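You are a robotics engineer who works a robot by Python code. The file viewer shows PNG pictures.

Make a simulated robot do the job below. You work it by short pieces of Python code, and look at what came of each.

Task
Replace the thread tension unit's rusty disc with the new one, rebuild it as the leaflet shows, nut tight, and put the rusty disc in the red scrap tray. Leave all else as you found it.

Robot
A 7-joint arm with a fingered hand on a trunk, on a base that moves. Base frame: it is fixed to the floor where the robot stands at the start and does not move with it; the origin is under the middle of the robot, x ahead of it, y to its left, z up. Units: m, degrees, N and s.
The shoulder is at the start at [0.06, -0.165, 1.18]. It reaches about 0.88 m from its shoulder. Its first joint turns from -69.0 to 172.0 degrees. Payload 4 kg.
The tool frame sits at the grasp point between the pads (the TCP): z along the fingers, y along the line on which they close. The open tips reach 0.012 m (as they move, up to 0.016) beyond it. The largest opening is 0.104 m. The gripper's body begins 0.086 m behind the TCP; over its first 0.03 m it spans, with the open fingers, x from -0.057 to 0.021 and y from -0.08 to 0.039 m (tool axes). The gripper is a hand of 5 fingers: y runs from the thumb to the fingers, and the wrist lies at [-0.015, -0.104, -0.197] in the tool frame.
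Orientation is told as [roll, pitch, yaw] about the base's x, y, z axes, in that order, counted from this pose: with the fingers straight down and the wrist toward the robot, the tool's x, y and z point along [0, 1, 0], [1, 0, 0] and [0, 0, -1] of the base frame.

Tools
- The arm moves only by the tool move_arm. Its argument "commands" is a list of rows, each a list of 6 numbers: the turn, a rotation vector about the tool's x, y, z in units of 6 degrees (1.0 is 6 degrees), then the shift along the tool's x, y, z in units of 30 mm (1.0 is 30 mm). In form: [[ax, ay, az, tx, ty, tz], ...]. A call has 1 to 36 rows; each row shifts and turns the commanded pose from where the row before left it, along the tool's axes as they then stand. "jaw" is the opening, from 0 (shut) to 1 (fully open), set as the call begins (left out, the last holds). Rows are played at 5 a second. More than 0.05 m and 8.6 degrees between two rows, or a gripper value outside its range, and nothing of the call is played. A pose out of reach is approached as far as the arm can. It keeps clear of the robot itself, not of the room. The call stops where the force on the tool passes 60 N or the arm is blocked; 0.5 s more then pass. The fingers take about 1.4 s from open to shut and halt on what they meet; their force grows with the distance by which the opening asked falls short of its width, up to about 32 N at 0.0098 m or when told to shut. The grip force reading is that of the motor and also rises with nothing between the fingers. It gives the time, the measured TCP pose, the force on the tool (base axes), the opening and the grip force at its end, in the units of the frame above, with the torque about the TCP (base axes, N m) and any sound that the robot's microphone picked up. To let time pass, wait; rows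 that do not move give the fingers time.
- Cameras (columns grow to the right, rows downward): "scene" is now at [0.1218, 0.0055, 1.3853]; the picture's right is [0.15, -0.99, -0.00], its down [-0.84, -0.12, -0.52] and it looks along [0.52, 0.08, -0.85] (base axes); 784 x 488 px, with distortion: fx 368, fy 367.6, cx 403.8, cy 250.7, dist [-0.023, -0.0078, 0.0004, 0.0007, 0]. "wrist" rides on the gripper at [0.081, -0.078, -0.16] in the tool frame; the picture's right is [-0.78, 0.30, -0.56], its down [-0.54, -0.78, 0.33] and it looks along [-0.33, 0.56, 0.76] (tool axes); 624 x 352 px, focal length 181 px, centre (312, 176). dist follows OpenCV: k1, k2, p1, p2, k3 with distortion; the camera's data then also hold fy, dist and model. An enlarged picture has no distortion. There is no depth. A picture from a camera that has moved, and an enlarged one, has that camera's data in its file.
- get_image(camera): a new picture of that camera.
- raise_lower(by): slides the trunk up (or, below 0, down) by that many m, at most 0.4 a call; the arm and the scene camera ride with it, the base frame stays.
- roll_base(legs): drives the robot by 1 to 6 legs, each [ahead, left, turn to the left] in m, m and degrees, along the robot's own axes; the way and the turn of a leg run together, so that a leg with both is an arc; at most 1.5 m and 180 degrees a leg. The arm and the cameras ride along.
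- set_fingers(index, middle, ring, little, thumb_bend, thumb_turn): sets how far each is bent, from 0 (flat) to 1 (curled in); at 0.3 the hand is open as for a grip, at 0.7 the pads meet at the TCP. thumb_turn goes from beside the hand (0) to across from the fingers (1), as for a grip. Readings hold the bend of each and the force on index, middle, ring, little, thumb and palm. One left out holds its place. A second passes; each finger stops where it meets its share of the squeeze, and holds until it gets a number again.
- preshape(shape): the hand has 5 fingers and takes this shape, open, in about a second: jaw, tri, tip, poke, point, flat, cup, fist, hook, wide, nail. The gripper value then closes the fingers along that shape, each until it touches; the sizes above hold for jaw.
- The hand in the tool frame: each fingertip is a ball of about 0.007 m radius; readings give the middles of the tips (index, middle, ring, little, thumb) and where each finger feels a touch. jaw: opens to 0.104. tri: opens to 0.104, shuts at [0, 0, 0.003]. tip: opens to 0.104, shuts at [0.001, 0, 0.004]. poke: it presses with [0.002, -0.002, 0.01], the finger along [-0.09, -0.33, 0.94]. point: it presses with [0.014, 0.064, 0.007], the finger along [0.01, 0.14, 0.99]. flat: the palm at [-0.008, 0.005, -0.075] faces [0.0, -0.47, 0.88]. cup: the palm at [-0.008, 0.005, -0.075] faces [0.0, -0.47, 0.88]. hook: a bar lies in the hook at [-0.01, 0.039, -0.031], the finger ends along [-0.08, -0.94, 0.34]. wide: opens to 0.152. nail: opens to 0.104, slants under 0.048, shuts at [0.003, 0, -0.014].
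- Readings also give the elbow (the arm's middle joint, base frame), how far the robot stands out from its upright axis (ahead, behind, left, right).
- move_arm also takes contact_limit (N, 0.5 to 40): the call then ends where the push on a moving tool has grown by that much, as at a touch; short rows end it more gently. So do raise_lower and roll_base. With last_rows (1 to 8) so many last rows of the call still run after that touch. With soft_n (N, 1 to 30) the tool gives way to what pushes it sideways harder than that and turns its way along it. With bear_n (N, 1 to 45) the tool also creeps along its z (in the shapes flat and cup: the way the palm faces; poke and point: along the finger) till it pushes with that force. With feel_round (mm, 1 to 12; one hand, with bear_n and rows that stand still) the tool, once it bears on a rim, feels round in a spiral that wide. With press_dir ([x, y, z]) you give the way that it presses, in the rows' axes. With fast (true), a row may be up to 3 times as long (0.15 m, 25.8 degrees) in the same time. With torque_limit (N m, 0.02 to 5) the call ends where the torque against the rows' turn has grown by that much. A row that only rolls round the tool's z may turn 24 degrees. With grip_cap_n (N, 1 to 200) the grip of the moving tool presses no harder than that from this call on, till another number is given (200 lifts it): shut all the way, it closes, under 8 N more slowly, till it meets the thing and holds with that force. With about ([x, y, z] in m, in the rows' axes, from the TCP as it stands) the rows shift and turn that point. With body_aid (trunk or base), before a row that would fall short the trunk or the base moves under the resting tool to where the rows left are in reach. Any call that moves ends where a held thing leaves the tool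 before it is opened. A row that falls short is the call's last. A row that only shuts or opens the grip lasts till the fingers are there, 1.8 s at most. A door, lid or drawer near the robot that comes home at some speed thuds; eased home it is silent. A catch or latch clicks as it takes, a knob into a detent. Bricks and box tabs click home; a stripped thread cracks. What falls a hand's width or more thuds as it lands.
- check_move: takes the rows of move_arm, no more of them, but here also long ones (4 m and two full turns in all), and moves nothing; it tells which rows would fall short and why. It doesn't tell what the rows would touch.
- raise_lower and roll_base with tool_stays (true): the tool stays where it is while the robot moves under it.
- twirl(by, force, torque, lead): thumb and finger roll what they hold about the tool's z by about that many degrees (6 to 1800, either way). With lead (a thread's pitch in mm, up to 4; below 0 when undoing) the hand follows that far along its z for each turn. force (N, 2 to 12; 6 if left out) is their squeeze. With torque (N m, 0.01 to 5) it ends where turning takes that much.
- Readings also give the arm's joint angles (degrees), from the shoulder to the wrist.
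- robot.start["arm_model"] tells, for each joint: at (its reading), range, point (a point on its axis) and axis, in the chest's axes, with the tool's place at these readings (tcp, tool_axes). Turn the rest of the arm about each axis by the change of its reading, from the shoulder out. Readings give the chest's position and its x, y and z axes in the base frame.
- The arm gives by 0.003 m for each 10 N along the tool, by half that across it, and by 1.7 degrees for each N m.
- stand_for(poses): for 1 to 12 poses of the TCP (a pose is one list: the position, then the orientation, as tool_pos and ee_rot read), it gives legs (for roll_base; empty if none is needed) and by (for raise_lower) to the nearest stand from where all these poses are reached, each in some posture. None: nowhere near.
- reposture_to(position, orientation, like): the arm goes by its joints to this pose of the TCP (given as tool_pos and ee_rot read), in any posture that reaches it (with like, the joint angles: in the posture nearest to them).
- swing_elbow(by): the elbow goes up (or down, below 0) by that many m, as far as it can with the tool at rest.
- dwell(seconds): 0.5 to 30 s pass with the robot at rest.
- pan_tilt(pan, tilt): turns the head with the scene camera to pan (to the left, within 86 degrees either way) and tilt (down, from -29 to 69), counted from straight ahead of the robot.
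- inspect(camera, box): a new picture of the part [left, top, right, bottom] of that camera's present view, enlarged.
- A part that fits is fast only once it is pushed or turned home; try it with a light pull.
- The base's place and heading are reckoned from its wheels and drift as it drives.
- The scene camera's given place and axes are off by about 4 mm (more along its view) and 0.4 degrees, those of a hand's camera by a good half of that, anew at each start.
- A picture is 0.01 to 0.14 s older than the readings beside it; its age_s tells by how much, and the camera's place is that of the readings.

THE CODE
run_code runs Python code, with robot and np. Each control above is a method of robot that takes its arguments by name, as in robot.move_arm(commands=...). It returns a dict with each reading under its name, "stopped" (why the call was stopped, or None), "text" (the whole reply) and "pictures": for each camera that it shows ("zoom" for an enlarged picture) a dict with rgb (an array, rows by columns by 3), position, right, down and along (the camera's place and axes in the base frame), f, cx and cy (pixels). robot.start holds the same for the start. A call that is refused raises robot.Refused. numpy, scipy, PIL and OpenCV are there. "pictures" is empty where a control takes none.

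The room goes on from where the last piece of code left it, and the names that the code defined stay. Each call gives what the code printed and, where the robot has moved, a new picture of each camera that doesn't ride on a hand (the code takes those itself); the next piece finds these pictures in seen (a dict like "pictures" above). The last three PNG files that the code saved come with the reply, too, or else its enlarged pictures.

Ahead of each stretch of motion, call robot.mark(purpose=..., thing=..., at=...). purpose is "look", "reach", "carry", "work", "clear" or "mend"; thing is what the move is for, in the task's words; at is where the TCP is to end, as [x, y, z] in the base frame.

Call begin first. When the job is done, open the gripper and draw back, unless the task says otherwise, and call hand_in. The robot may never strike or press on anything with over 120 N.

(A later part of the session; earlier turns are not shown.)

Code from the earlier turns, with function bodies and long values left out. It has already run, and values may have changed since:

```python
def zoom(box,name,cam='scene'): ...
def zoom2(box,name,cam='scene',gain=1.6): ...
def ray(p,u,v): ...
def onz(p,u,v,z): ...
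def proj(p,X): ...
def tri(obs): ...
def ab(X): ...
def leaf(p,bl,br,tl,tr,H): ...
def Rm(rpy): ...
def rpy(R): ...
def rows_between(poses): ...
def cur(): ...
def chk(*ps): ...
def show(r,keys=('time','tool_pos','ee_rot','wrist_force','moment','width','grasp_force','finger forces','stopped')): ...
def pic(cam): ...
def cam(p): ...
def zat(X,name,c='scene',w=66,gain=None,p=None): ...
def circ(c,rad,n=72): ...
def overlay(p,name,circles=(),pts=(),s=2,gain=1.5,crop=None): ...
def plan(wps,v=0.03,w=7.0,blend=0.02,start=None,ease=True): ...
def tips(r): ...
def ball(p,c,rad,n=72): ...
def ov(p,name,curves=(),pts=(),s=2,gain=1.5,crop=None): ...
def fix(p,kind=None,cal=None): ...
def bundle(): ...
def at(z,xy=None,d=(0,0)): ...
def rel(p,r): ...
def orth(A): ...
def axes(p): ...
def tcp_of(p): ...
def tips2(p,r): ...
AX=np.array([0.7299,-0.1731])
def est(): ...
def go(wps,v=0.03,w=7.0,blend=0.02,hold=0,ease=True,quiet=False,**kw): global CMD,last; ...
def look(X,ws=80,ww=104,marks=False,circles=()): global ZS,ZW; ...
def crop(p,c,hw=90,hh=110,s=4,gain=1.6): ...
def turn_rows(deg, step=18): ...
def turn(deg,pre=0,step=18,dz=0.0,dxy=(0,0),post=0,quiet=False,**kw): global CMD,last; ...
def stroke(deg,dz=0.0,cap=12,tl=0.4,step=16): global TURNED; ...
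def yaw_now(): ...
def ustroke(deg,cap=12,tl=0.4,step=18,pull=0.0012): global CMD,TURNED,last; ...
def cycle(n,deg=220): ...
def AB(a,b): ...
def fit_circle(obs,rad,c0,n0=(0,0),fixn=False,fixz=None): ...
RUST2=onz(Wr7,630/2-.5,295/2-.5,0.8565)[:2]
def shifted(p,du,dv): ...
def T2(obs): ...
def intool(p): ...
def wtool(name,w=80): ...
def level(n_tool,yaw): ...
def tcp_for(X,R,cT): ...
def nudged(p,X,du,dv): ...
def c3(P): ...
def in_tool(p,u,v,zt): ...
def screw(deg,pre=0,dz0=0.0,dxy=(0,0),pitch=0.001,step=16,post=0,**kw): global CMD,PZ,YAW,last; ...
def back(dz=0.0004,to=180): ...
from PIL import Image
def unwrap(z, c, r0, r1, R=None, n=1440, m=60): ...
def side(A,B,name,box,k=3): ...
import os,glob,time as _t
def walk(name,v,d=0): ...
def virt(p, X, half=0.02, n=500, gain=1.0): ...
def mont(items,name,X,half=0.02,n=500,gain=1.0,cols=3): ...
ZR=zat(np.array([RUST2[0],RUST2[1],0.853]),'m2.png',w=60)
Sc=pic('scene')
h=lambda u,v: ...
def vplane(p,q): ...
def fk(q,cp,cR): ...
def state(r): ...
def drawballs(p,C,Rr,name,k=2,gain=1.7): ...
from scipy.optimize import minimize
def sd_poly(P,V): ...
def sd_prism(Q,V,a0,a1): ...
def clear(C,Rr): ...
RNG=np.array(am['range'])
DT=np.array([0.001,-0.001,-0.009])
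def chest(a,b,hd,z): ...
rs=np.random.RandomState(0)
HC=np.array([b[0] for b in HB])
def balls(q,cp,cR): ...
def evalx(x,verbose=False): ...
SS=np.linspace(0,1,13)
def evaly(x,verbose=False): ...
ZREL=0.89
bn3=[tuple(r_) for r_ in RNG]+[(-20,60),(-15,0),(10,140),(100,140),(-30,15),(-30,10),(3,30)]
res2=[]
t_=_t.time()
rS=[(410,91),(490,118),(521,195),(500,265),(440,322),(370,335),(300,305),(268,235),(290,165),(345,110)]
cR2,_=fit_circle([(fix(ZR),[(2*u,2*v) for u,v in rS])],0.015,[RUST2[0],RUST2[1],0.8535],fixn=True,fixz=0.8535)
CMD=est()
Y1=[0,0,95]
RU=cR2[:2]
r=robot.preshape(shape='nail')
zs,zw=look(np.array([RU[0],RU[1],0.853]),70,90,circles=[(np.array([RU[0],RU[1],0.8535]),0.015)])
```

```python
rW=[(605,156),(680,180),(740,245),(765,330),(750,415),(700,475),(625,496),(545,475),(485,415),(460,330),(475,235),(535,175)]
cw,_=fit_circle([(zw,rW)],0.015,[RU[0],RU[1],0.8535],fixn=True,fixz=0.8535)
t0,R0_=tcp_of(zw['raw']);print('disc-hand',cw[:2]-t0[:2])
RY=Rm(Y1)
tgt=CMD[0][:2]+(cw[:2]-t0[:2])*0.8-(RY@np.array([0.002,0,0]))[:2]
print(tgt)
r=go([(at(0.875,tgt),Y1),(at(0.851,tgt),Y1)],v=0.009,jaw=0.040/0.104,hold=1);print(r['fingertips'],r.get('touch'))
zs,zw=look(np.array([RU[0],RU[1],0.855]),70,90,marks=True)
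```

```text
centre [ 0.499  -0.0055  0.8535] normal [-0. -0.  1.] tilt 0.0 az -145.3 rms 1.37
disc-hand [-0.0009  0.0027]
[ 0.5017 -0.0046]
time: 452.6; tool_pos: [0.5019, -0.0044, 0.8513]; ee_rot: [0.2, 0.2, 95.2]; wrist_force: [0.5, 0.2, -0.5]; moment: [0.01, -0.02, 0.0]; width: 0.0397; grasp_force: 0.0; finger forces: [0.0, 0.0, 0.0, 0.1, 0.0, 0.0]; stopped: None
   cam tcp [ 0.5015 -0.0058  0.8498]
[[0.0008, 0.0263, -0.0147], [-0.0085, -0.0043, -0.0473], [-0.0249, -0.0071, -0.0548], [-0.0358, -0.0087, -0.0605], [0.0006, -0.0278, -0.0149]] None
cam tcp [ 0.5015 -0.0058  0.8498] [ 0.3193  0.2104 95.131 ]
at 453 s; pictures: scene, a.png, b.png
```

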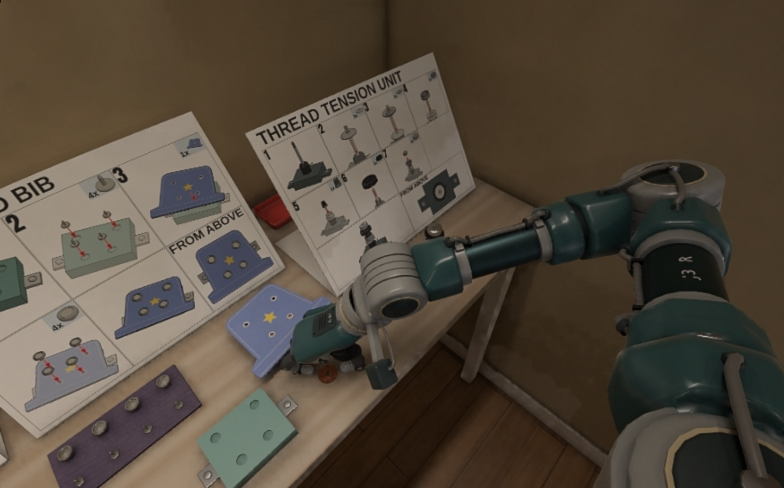

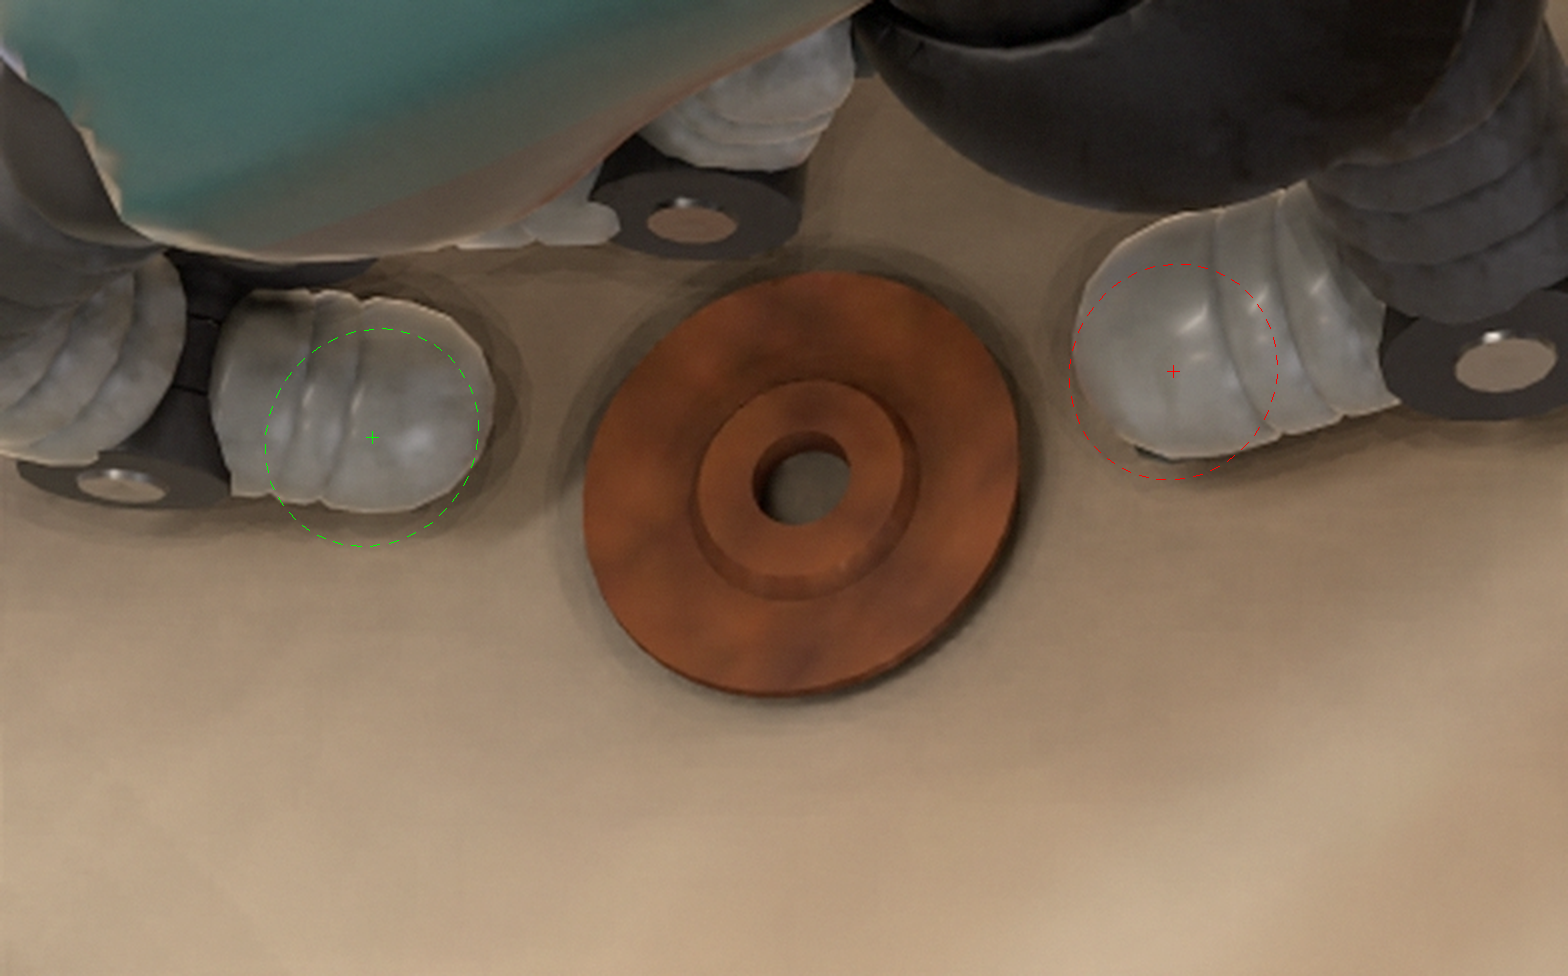

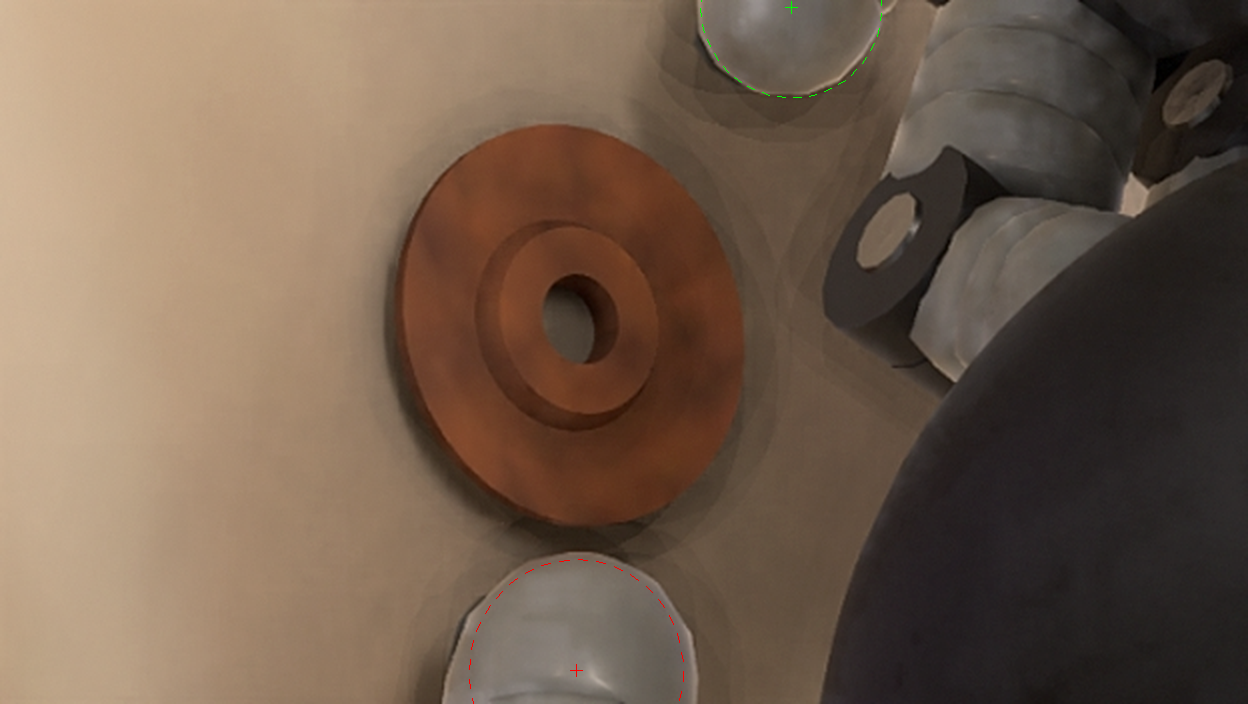

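```python
rS=[(830,271),(920,290),(990,350),(1018,450),(990,560),(900,655),(780,692),(670,665),(600,590),(584,510),(620,395),(710,307)]
rW=[(555,124),(640,150),(710,225),(744,340),(725,440),(670,503),(590,524),(510,500),(440,425),(403,310),(420,215),(480,146)]
cd2,_=fit_circle([(zs,rS),(zw,rW)],0.015,[RU[0],RU[1],0.8535],fixn=True)
Ti,e=tri([(zs,*h(388,403)),(zw,*h(791,6))]);print(Ti,e)
Tt,e=tri([(zs,*h(1183,340)),(zw,*h(572,668))]);print(Tt,e)
mid=(Ti+Tt)/2;print('disc-mid in tool',RY.T@(cd2-mid))
for zz in (0.8525,0.854):
    cw,_=fit_circle([(zw,rW)],0.015,[RU[0],RU[1],zz],fixn=True,fixz=zz);t0,R0_=tcp_of(zw['raw']);print(R0_.T@(cw-t0))
```

```text
centre [ 0.4988 -0.007   0.8546] normal [0. 0. 1.] tilt 0.0 az 79.8 rms 4.07
[0.4986 0.0192 0.8664] [array([-1.4,  9. ]), array([6.7, 3.6])]
[ 0.5044 -0.0336  0.8648] [array([-2.7,  9.1]), array([7.3, 6. ])]
disc-mid in tool [0.0026 0.0004 0.0111]
centre [ 0.4986 -0.0059  0.8525] normal [-0. -0.  1.] tilt 0.0 az -141.0 rms 0.48
[ 0.0029  0.0001 -0.0027]
centre [ 0.4979 -0.0067  0.854 ] normal [0. 0. 1.] tilt 0.0 az 68.3 rms 0.36
[ 0.0036 -0.0006 -0.0042]
at 453 s; pictures: none, as the robot has not moved
```

```python
tg2=tgt+(RY@np.array([0.0012,0,0]))[:2]
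r=go([(at(0.8455,tg2),Y1)],v=0.003,ease=False,quiet=True)
r=robot.move_arm(commands=[[0.]*6]*4,bear_n=3);last=r;show(r);print(r.get('touch'),r['fingertips'],r.get('mean force'))
CMD=None
zs,zw=look(np.array([RU[0],RU[1],0.855]),70,90)
```

```text
time: 454.3; tool_pos: [0.5009, -0.0052, 0.8427]; ee_rot: [0.3, 0.0, 95.2]; wrist_force: [0.1, 0.2, 3.1]; moment: [0.06, 0.05, -0.04]; width: 0.0411; grasp_force: 0.1; finger forces: [2.9, 0.1, 0.0, 0.0, 0.5, 0.0]; stopped: None
[[0.0055, 0.0238, -0.0079], None, None, None, [-0.0017, -0.0239, -0.0073]] [[0.0008, 0.0263, -0.0147], [-0.0085, -0.0043, -0.0473], [-0.0249, -0.0071, -0.0548], [-0.0358, -0.0087, -0.0605], [0.0006, -0.0278, -0.0149]] [-0.06, 0.05, 0.92]
cam tcp [ 0.4998 -0.0053  0.8431] [ 0.3749  0.0196 95.166 ]
at 454 s; pictures: scene, a.png, b.png
```

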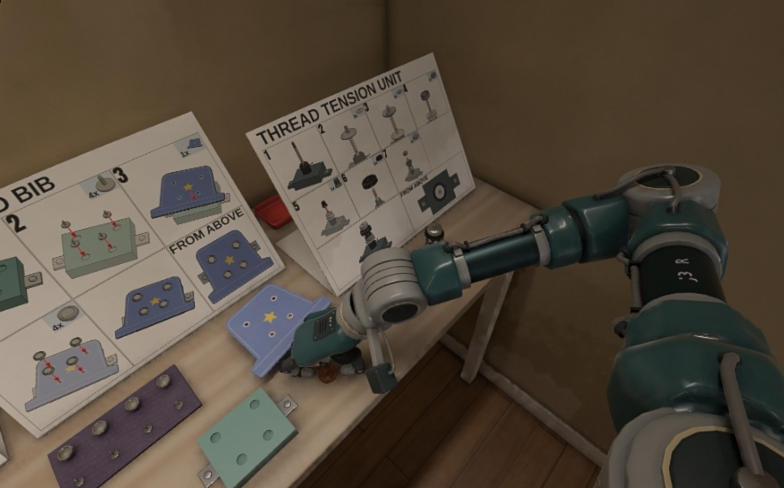

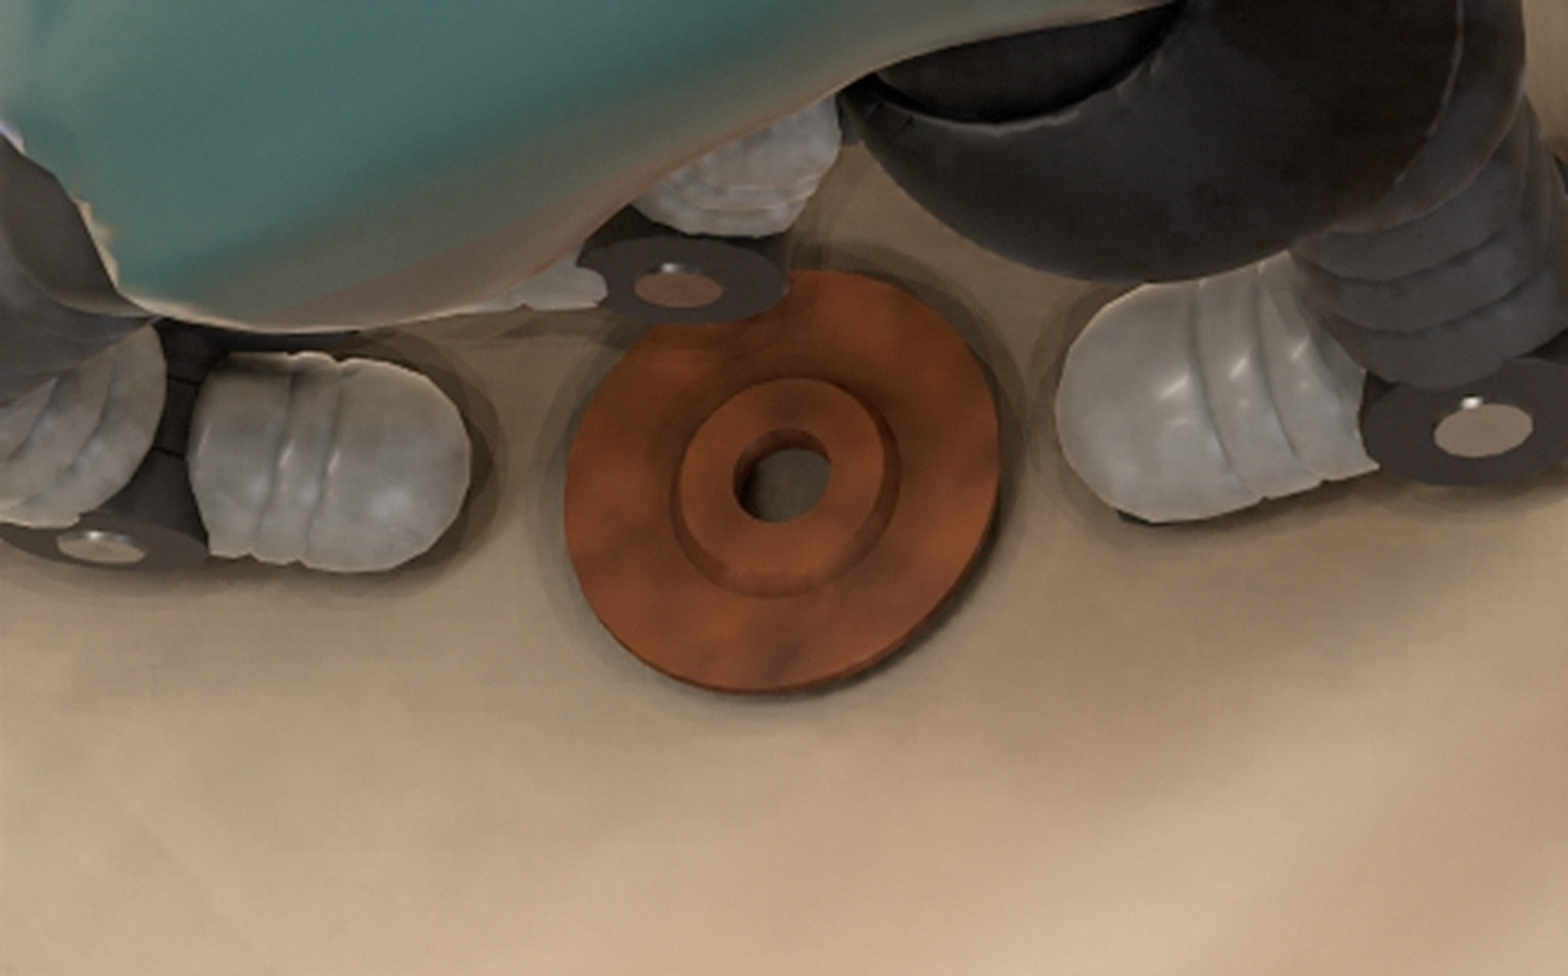

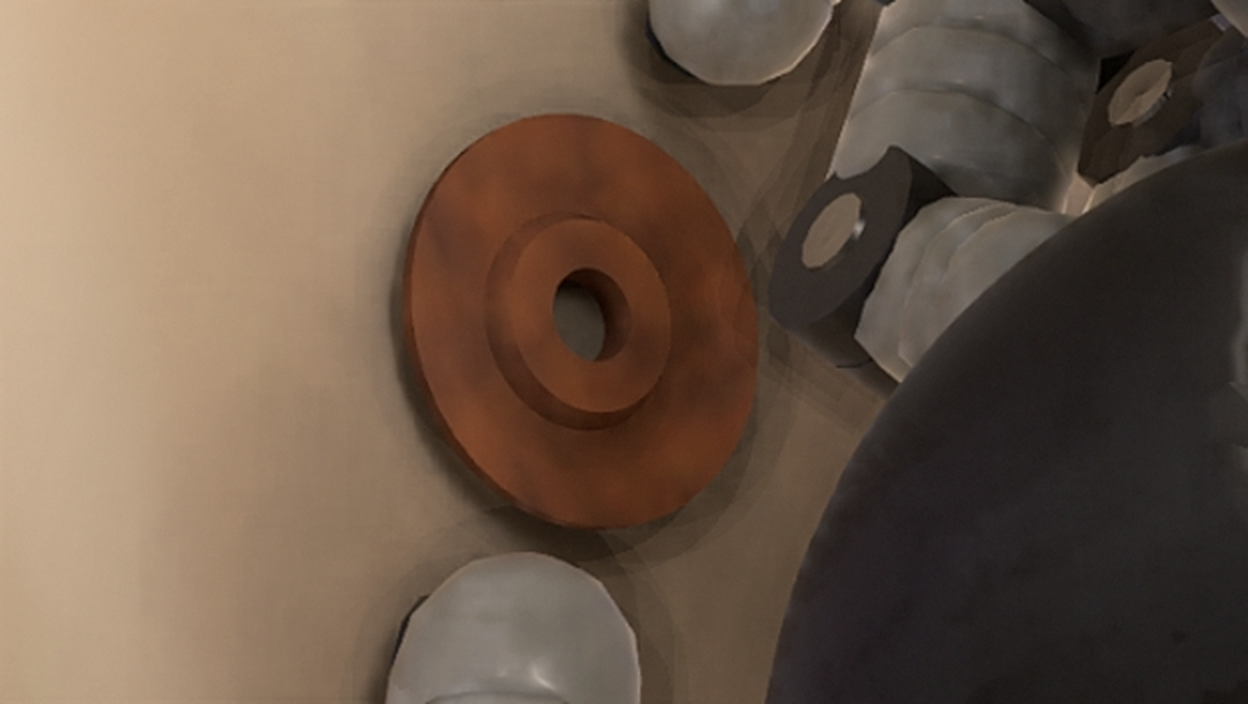

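```python
r=robot.move_arm(commands=[[0.]*6]*6,jaw=0,grip_cap_n=5,bear_n=3);last=r;show(r);print(r.get('touch'),r['fingertips'],r.get('mean force'))
zs,zw=look(np.array([RU[0],RU[1],0.855]),70,90)
```

```text
time: 456.2; tool_pos: [0.5005, -0.005, 0.8432]; ee_rot: [0.4, 0.1, 95.1]; wrist_force: [1.7, -1.1, 4.6]; moment: [0.02, 0.02, -0.02]; width: 0.023; grasp_force: 5.3; finger forces: [5.6, 0.0, 0.2, 0.1, 7.8, 0.0]; stopped: None
[[0.0016, 0.0124, -0.0104], None, None, None, [0.0042, -0.0147, -0.0089]] [[0.0032, 0.0179, -0.0137], [-0.0085, -0.0042, -0.0533], [-0.0246, -0.0076, -0.0621], [-0.0363, -0.0084, -0.0668], [0.0038, -0.0204, -0.0156]] [0.12, 0.31, 3.73]
cam tcp [ 0.5    -0.0055  0.8429] [ 0.284   0.078  95.0984]
at 456 s; pictures: scene, a.png, b.png
```

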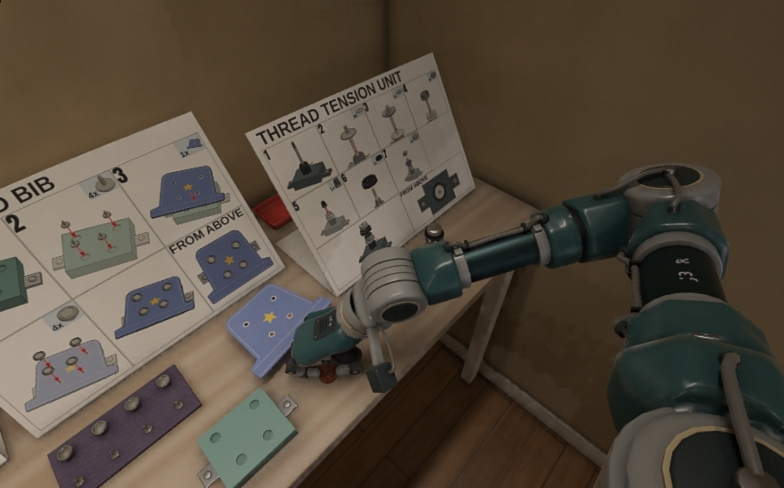

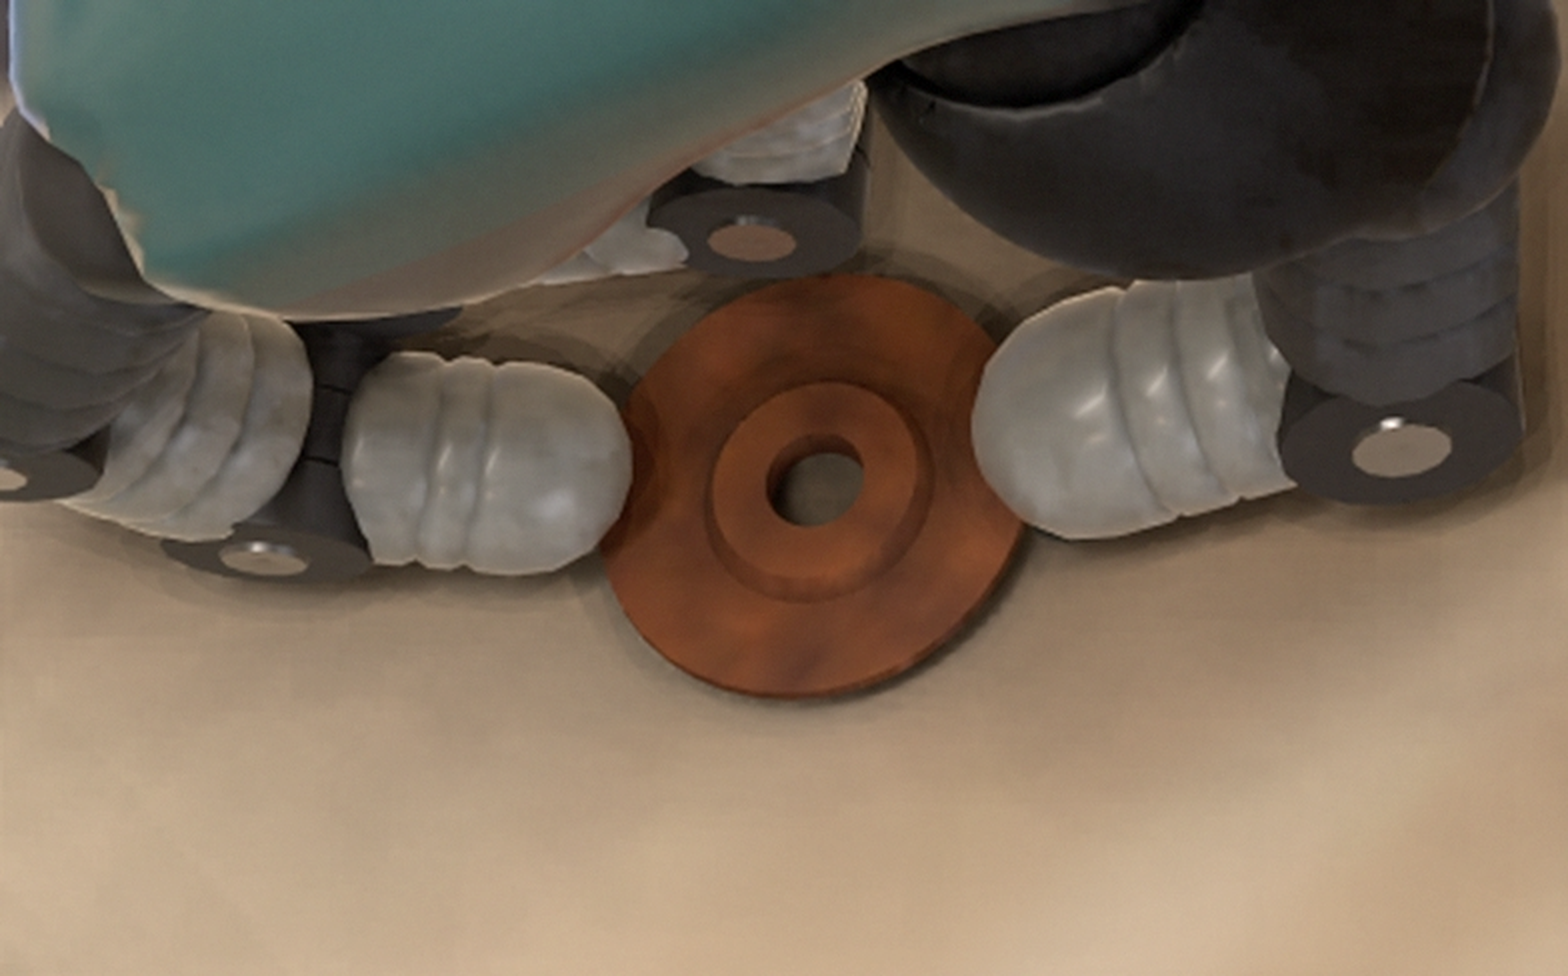

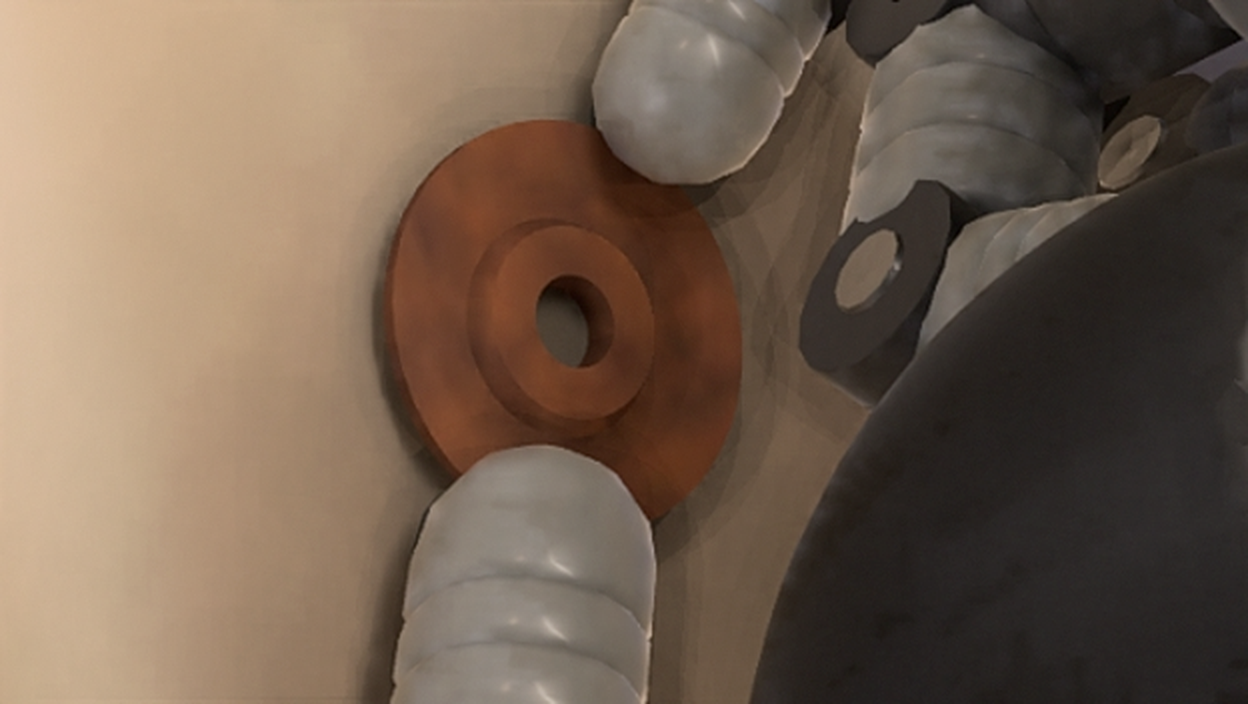

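```python
TRAY=np.r_[AB(0.550,0.688),0.88]
robot.mark(purpose='carry',thing='rusty disc',at=[float(x) for x in TRAY])
CMD=(np.array([0.5003,-0.0053,0.842]),RY)
r=go([([0.5003,-0.0053,0.866],Y1)],v=0.008,hold=0);print(r.get('touch'),r['fingertips'])
zs,zw=look(np.array([RU[0],RU[1],0.876]),70,90)
```

```text
time: 457.7; tool_pos: [0.5021, -0.0037, 0.866]; ee_rot: [0.3, 0.3, 95.2]; wrist_force: [-0.6, 0.3, -0.1]; moment: [-0.01, -0.03, 0.0]; width: 0.022; grasp_force: 5.5; finger forces: [6.1, 0.0, 0.0, 0.0, 5.8, 0.0]; stopped: None
   cam tcp [ 0.5008 -0.0048  0.8658]
[[0.0018, 0.0141, -0.0081], None, None, None, [0.0036, -0.0156, -0.0091]] [[0.0024, 0.018, -0.013], [-0.009, -0.0031, -0.0572], [-0.0248, -0.0051, -0.0636], [-0.0363, -0.0062, -0.069], [0.0019, -0.0208, -0.0148]]
cam tcp [ 0.5008 -0.0048  0.8658] [ 0.2308  0.138  95.1774]
at 458 s; pictures: scene, a.png, b.png
```

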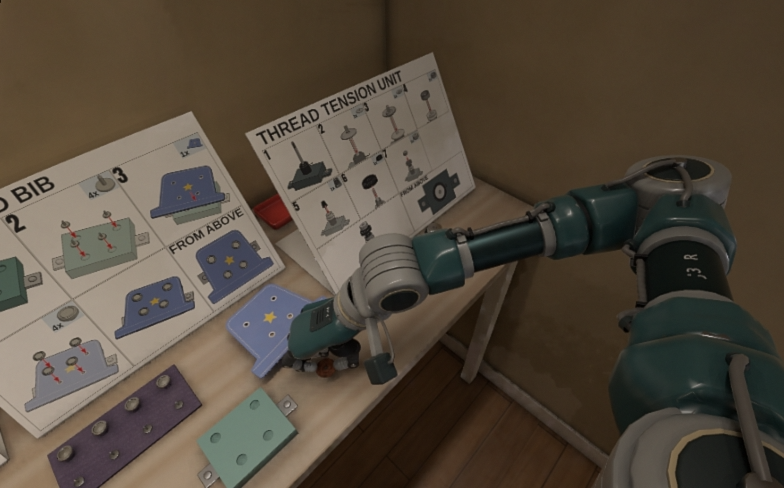

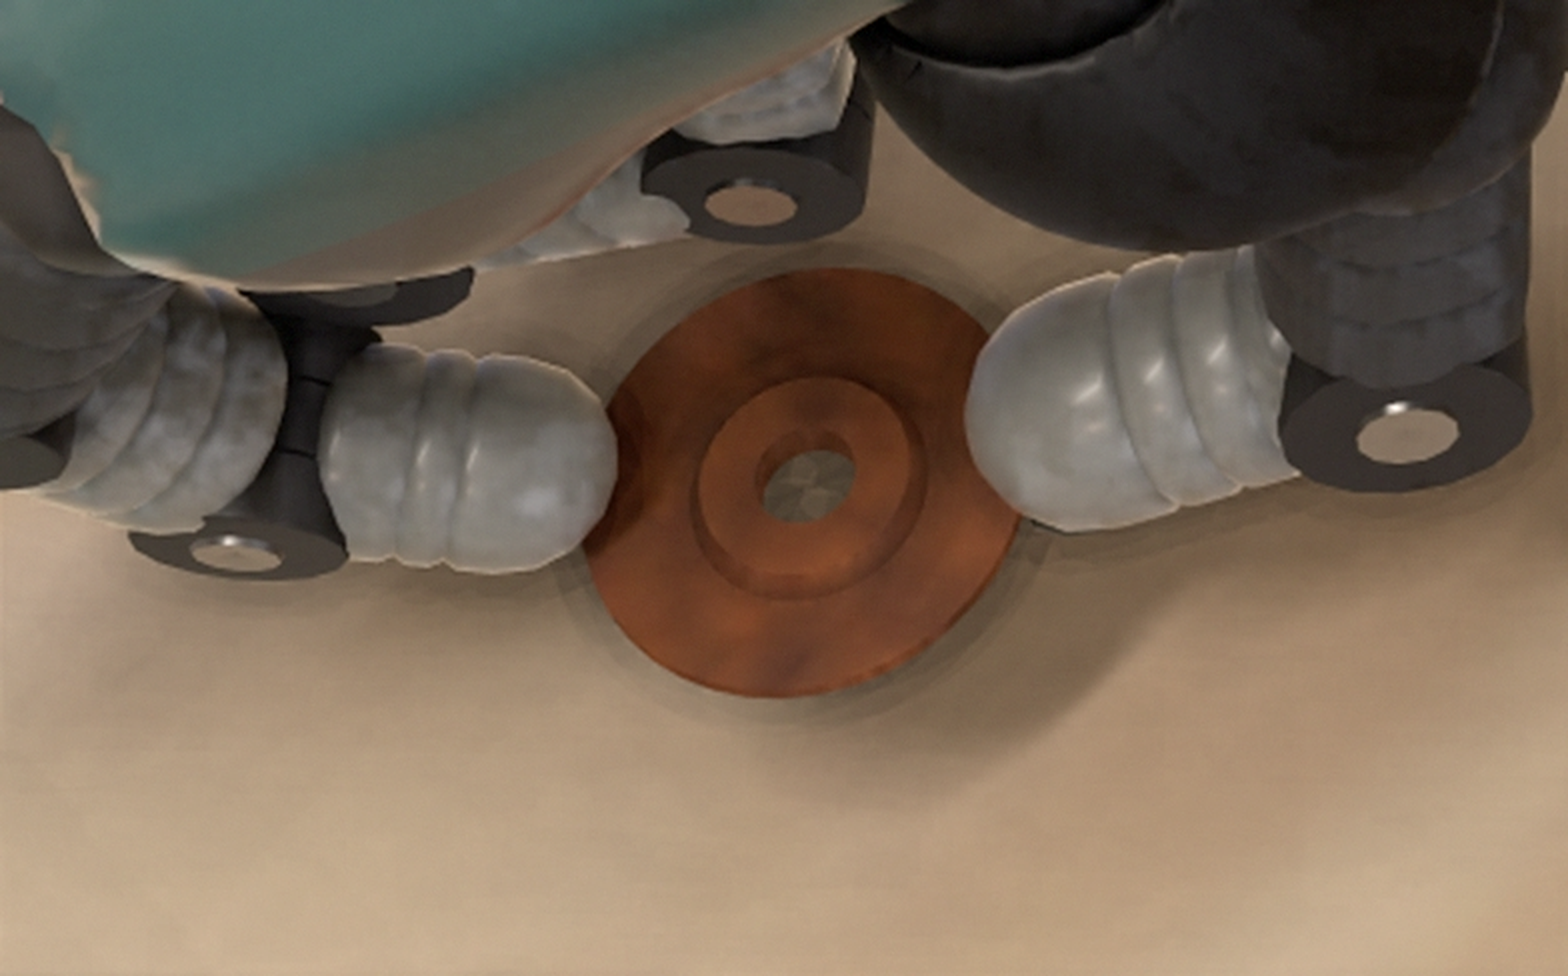

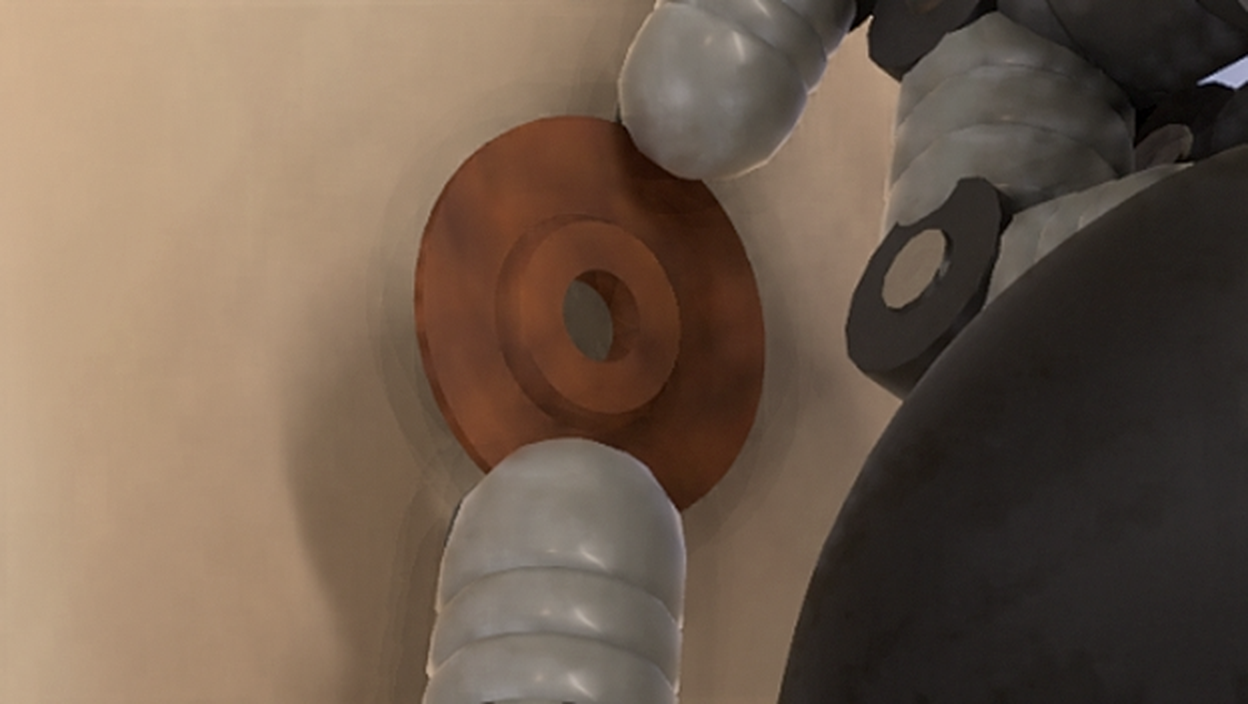

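```python
print(last['trunk travel left (down, up)'] if 'trunk travel left (down, up)' in last else last['text'])
Sc0=pic('scene');ZA0=zoom2([170,100,370,225],'c.png');ZB0=zoom2([220,190,360,277],'c.png')
r=robot.raise_lower(by=0.21);last=r;show(r);print(r['text']);CMD=None
Sc1=pic('scene')
u,v=proj(Sc1,np.r_[AB(0.49,0.64),1.0]);print(u,v)
ZA1=zoom2([int(u-100),int(v-75),int(u+100),int(v+50)],'m1.png',gain=1.8)
Wh=zat(np.array(r['tool_pos'])+[0,0,0.009],'m2.png',c='wrist',w=90)
```

```text
[-0.666, 0.244]
time: 460.6; tool_pos: [0.5015, -0.0048, 1.0755]; ee_rot: [0.3, 0.3, 95.2]; wrist_force: [1.0, 0.0, -0.2]; moment: [-0.03, -0.03, 0.02]; width: 0.0227; grasp_force: 4.9; finger forces: [7.6, 0.0, 0.1, 0.0, 7.0, 0.0]; stopped: None
time: 460.6
tool_pos: [0.5015, -0.0048, 1.0755]
ee_rot: [0.3, 0.3, 95.2]
wrist_force: [1.0, 0.0, -0.2]
moment: [-0.03, -0.03, 0.02]
width: 0.0227
grasp_force: 4.9
shape: nail
bend: [0.72, 0.99, 1.0, 1.0, 0.5, 1.0]
finger forces: [7.6, 0.0, 0.1, 0.0, 7.0, 0.0]
fingertips: [[0.0035, 0.0177, -0.0136], [-0.009, -0.0031, -0.0572], [-0.0248, -0.0051, -0.0636], [-0.0363, -0.0062, -0.069], [0.0019, -0.0208, -0.0147]]
touch: [[0.0017, 0.0129, -0.0086], -, -, -, [0.0035, -0.0152, -0.0081]]
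joint angles: [77.7, 56.7, -98.5, 130.3, 65.9, -44.0, 11.2]
elbow: [0.5737, -0.4156, 1.3336]
trunk travel left (down, up): [-0.876, 0.034]
robot x, y, heading: [0.1459, -0.1444, 27.5]
stands out: [0.448, 0.24, 0.24, 0.508]
chest position: [0.1487, -0.1475, 1.3791]
chest axes: [[0.8877, 0.4604, -0.0021], [-0.4604, 0.8877, 0.0028], [0.0031, -0.0015, 1.0]]
head pan, tilt: [-27.1, 48.1]
278.79184335674495 255.48219066151293
at 461 s; pictures: scene, c.png, m1.png, m2.png
```

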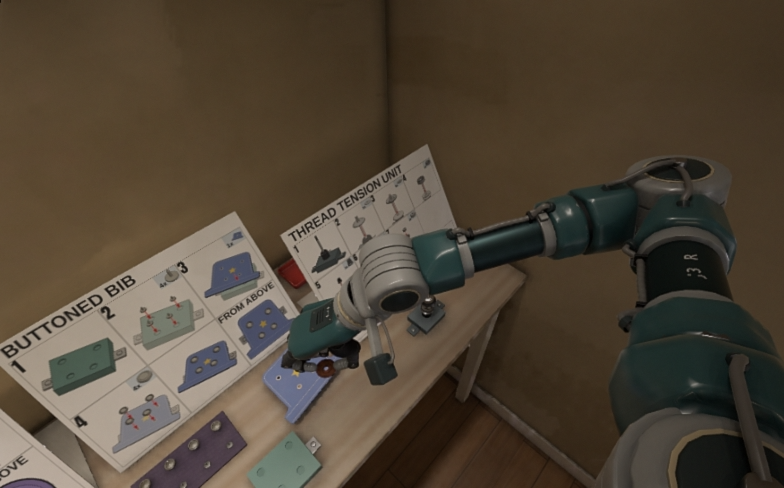

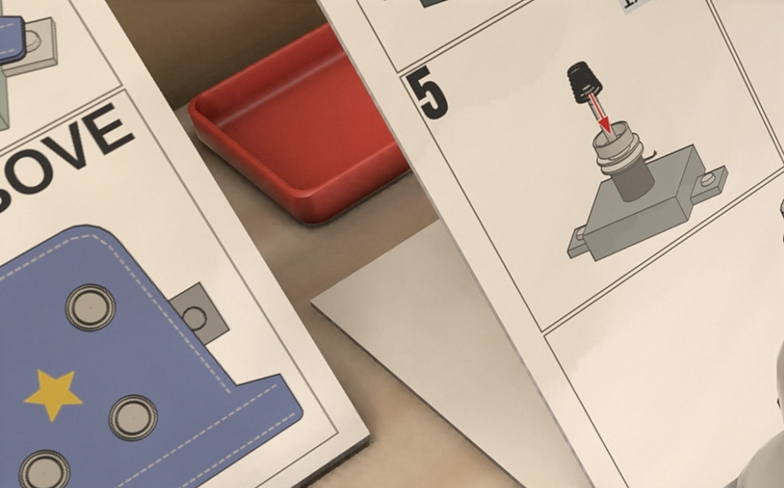

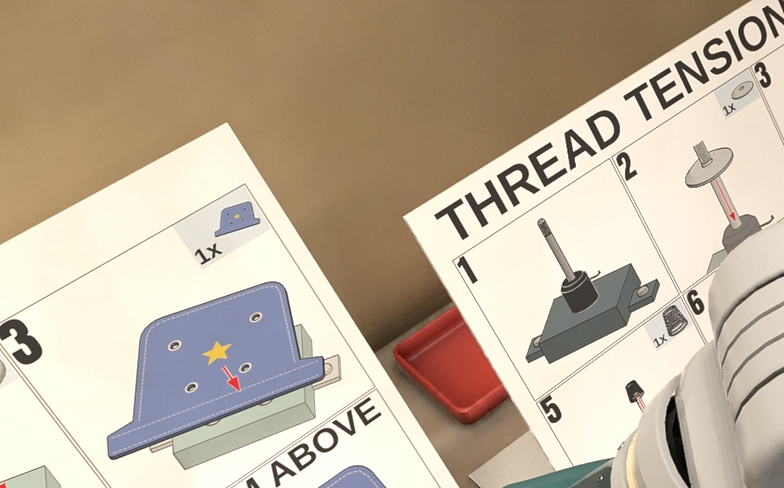

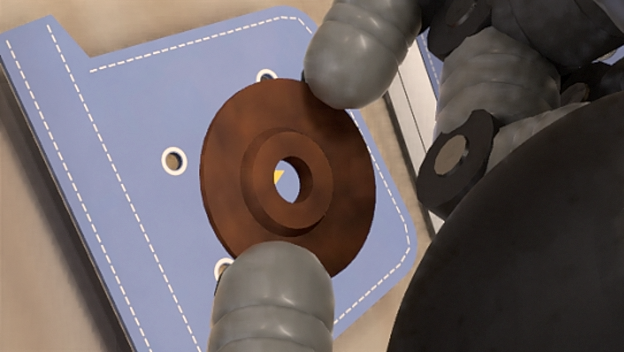

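```python
Image.fromarray(np.clip(np.array(ZA0['rgb'])*1.8,0,255).astype(np.uint8)).resize((1568,976),Image.LANCZOS).save('m1.png')
Image.fromarray(np.clip(np.array(ZA1['rgb'])*1.8,0,255).astype(np.uint8)).resize((1568,976),Image.LANCZOS).save('m2.png')
```

```text
at 461 s; pictures: m1.png, m2.png
```

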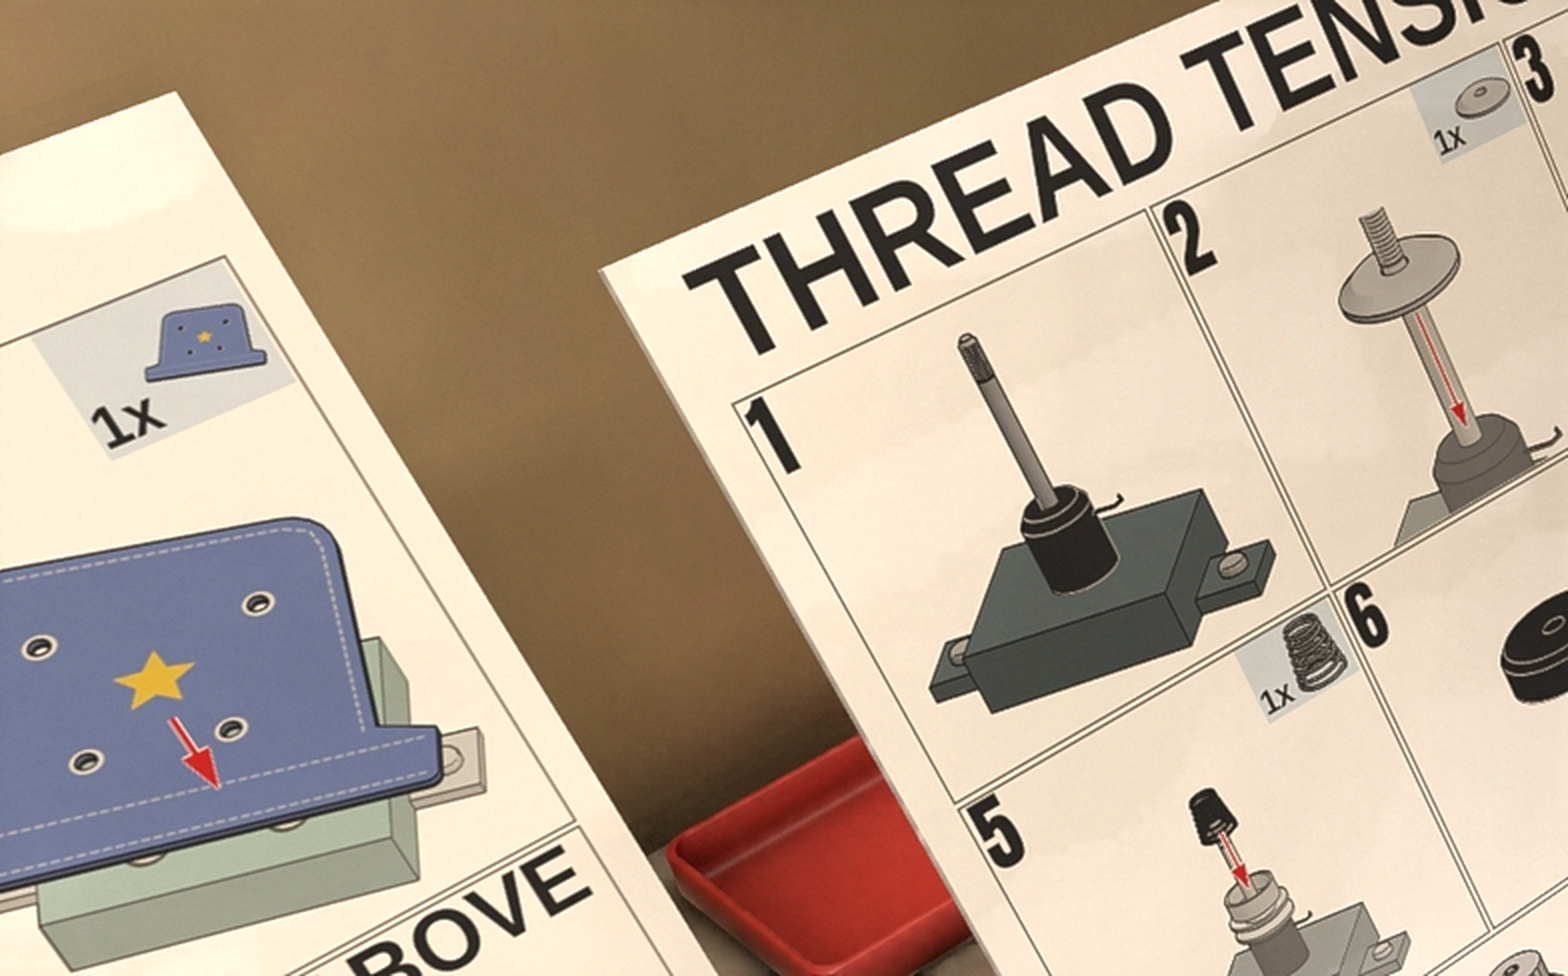

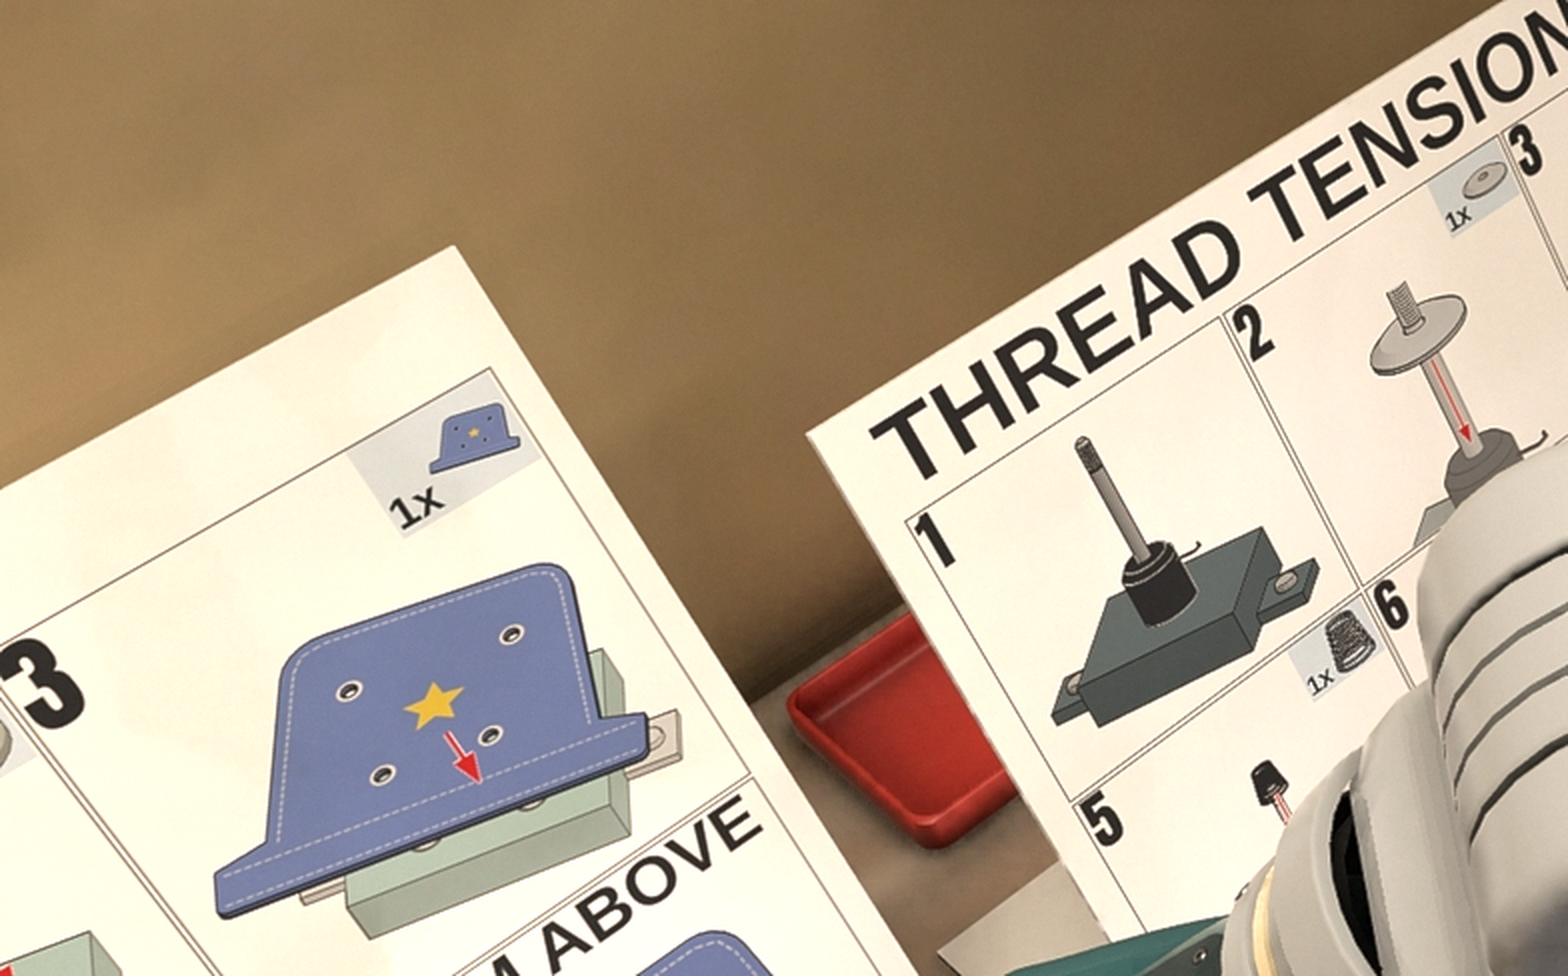

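```python
for nm,a_,b_ in [('thread TL',(599,271),(806,433)),('bib TR',(176,91),(454,245)),('panel1 corner',(732,404),(905,519)),('panel5 corner',(956,805),(1072,802)),('panel3 corner',(1503,43),(1500,135)),('bib panel',(576,825),(752,776)),('tray BL',(667,852),(788,702))]:
    X,e=tri([(ZA0,*h(*a_)),(ZA1,*h(*b_))]);print(nm,ab(X),e)
X,e=tri([(ZB0,310,302),(ZA1,*h(938,952))]);print('plate corner',ab(X),e)
X,e=tri([(ZB0,300,196),(ZA1,*h(925,818))]);print('tray FL top',ab(X),e)
X,e=tri([(ZB0,312,224),(ZA1,*h(932,848))]);print('tray FL bottom',ab(X),e)
print('bench back edge',ab(onz(ZA1,*h(750,705),0.85)),ab(onz(ZA1,*h(895,605),0.85)),ab(onz(ZA0,*h(646,853),0.85)))
```

```text
thread TL [0.4838 0.579  1.1103] [array([-1.8,  0.4]), array([ 1.4, -0.4])]
bib TR [0.4622 0.6993 1.1124] [array([-1.9,  0.5]), array([ 1.5, -0.5])]
panel1 corner [0.4929 0.562  1.0848] [array([-1.4,  0.4]), array([ 1.2, -0.3])]
panel5 corner [0.4919 0.5177 1.0099] [array([-1.2,  0.4]), array([ 1.1, -0.3])]
panel3 corner [0.6923 0.5575 1.085 ] [array([-1.7,  0.1]), array([ 1.6, -0.1])]
bib panel [0.4514 0.6185 0.9717] [array([-1. ,  0.4]), array([ 0.9, -0.3])]
tray BL [0.5063 0.7289 0.8614] [array([-0.7,  0.3]), array([ 0.7, -0.2])]
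plate corner [0.4834 0.6221 0.8457] [array([-1.3,  0.6]), array([ 0.8, -0.3])]
tray FL top [0.5089 0.6597 0.8566] [array([-0.2,  0.2]), array([ 0.2, -0.1])]
tray FL bottom [0.5078 0.6579 0.8435] [array([-2.5,  0.9]), array([ 1.5, -0.5])]
bench back edge [0.4999 0.7473 0.85  ] [0.5596 0.7476 0.85  ] [0.5071 0.7466 0.85  ]
at 461 s; pictures: none, as the robot has not moved
```

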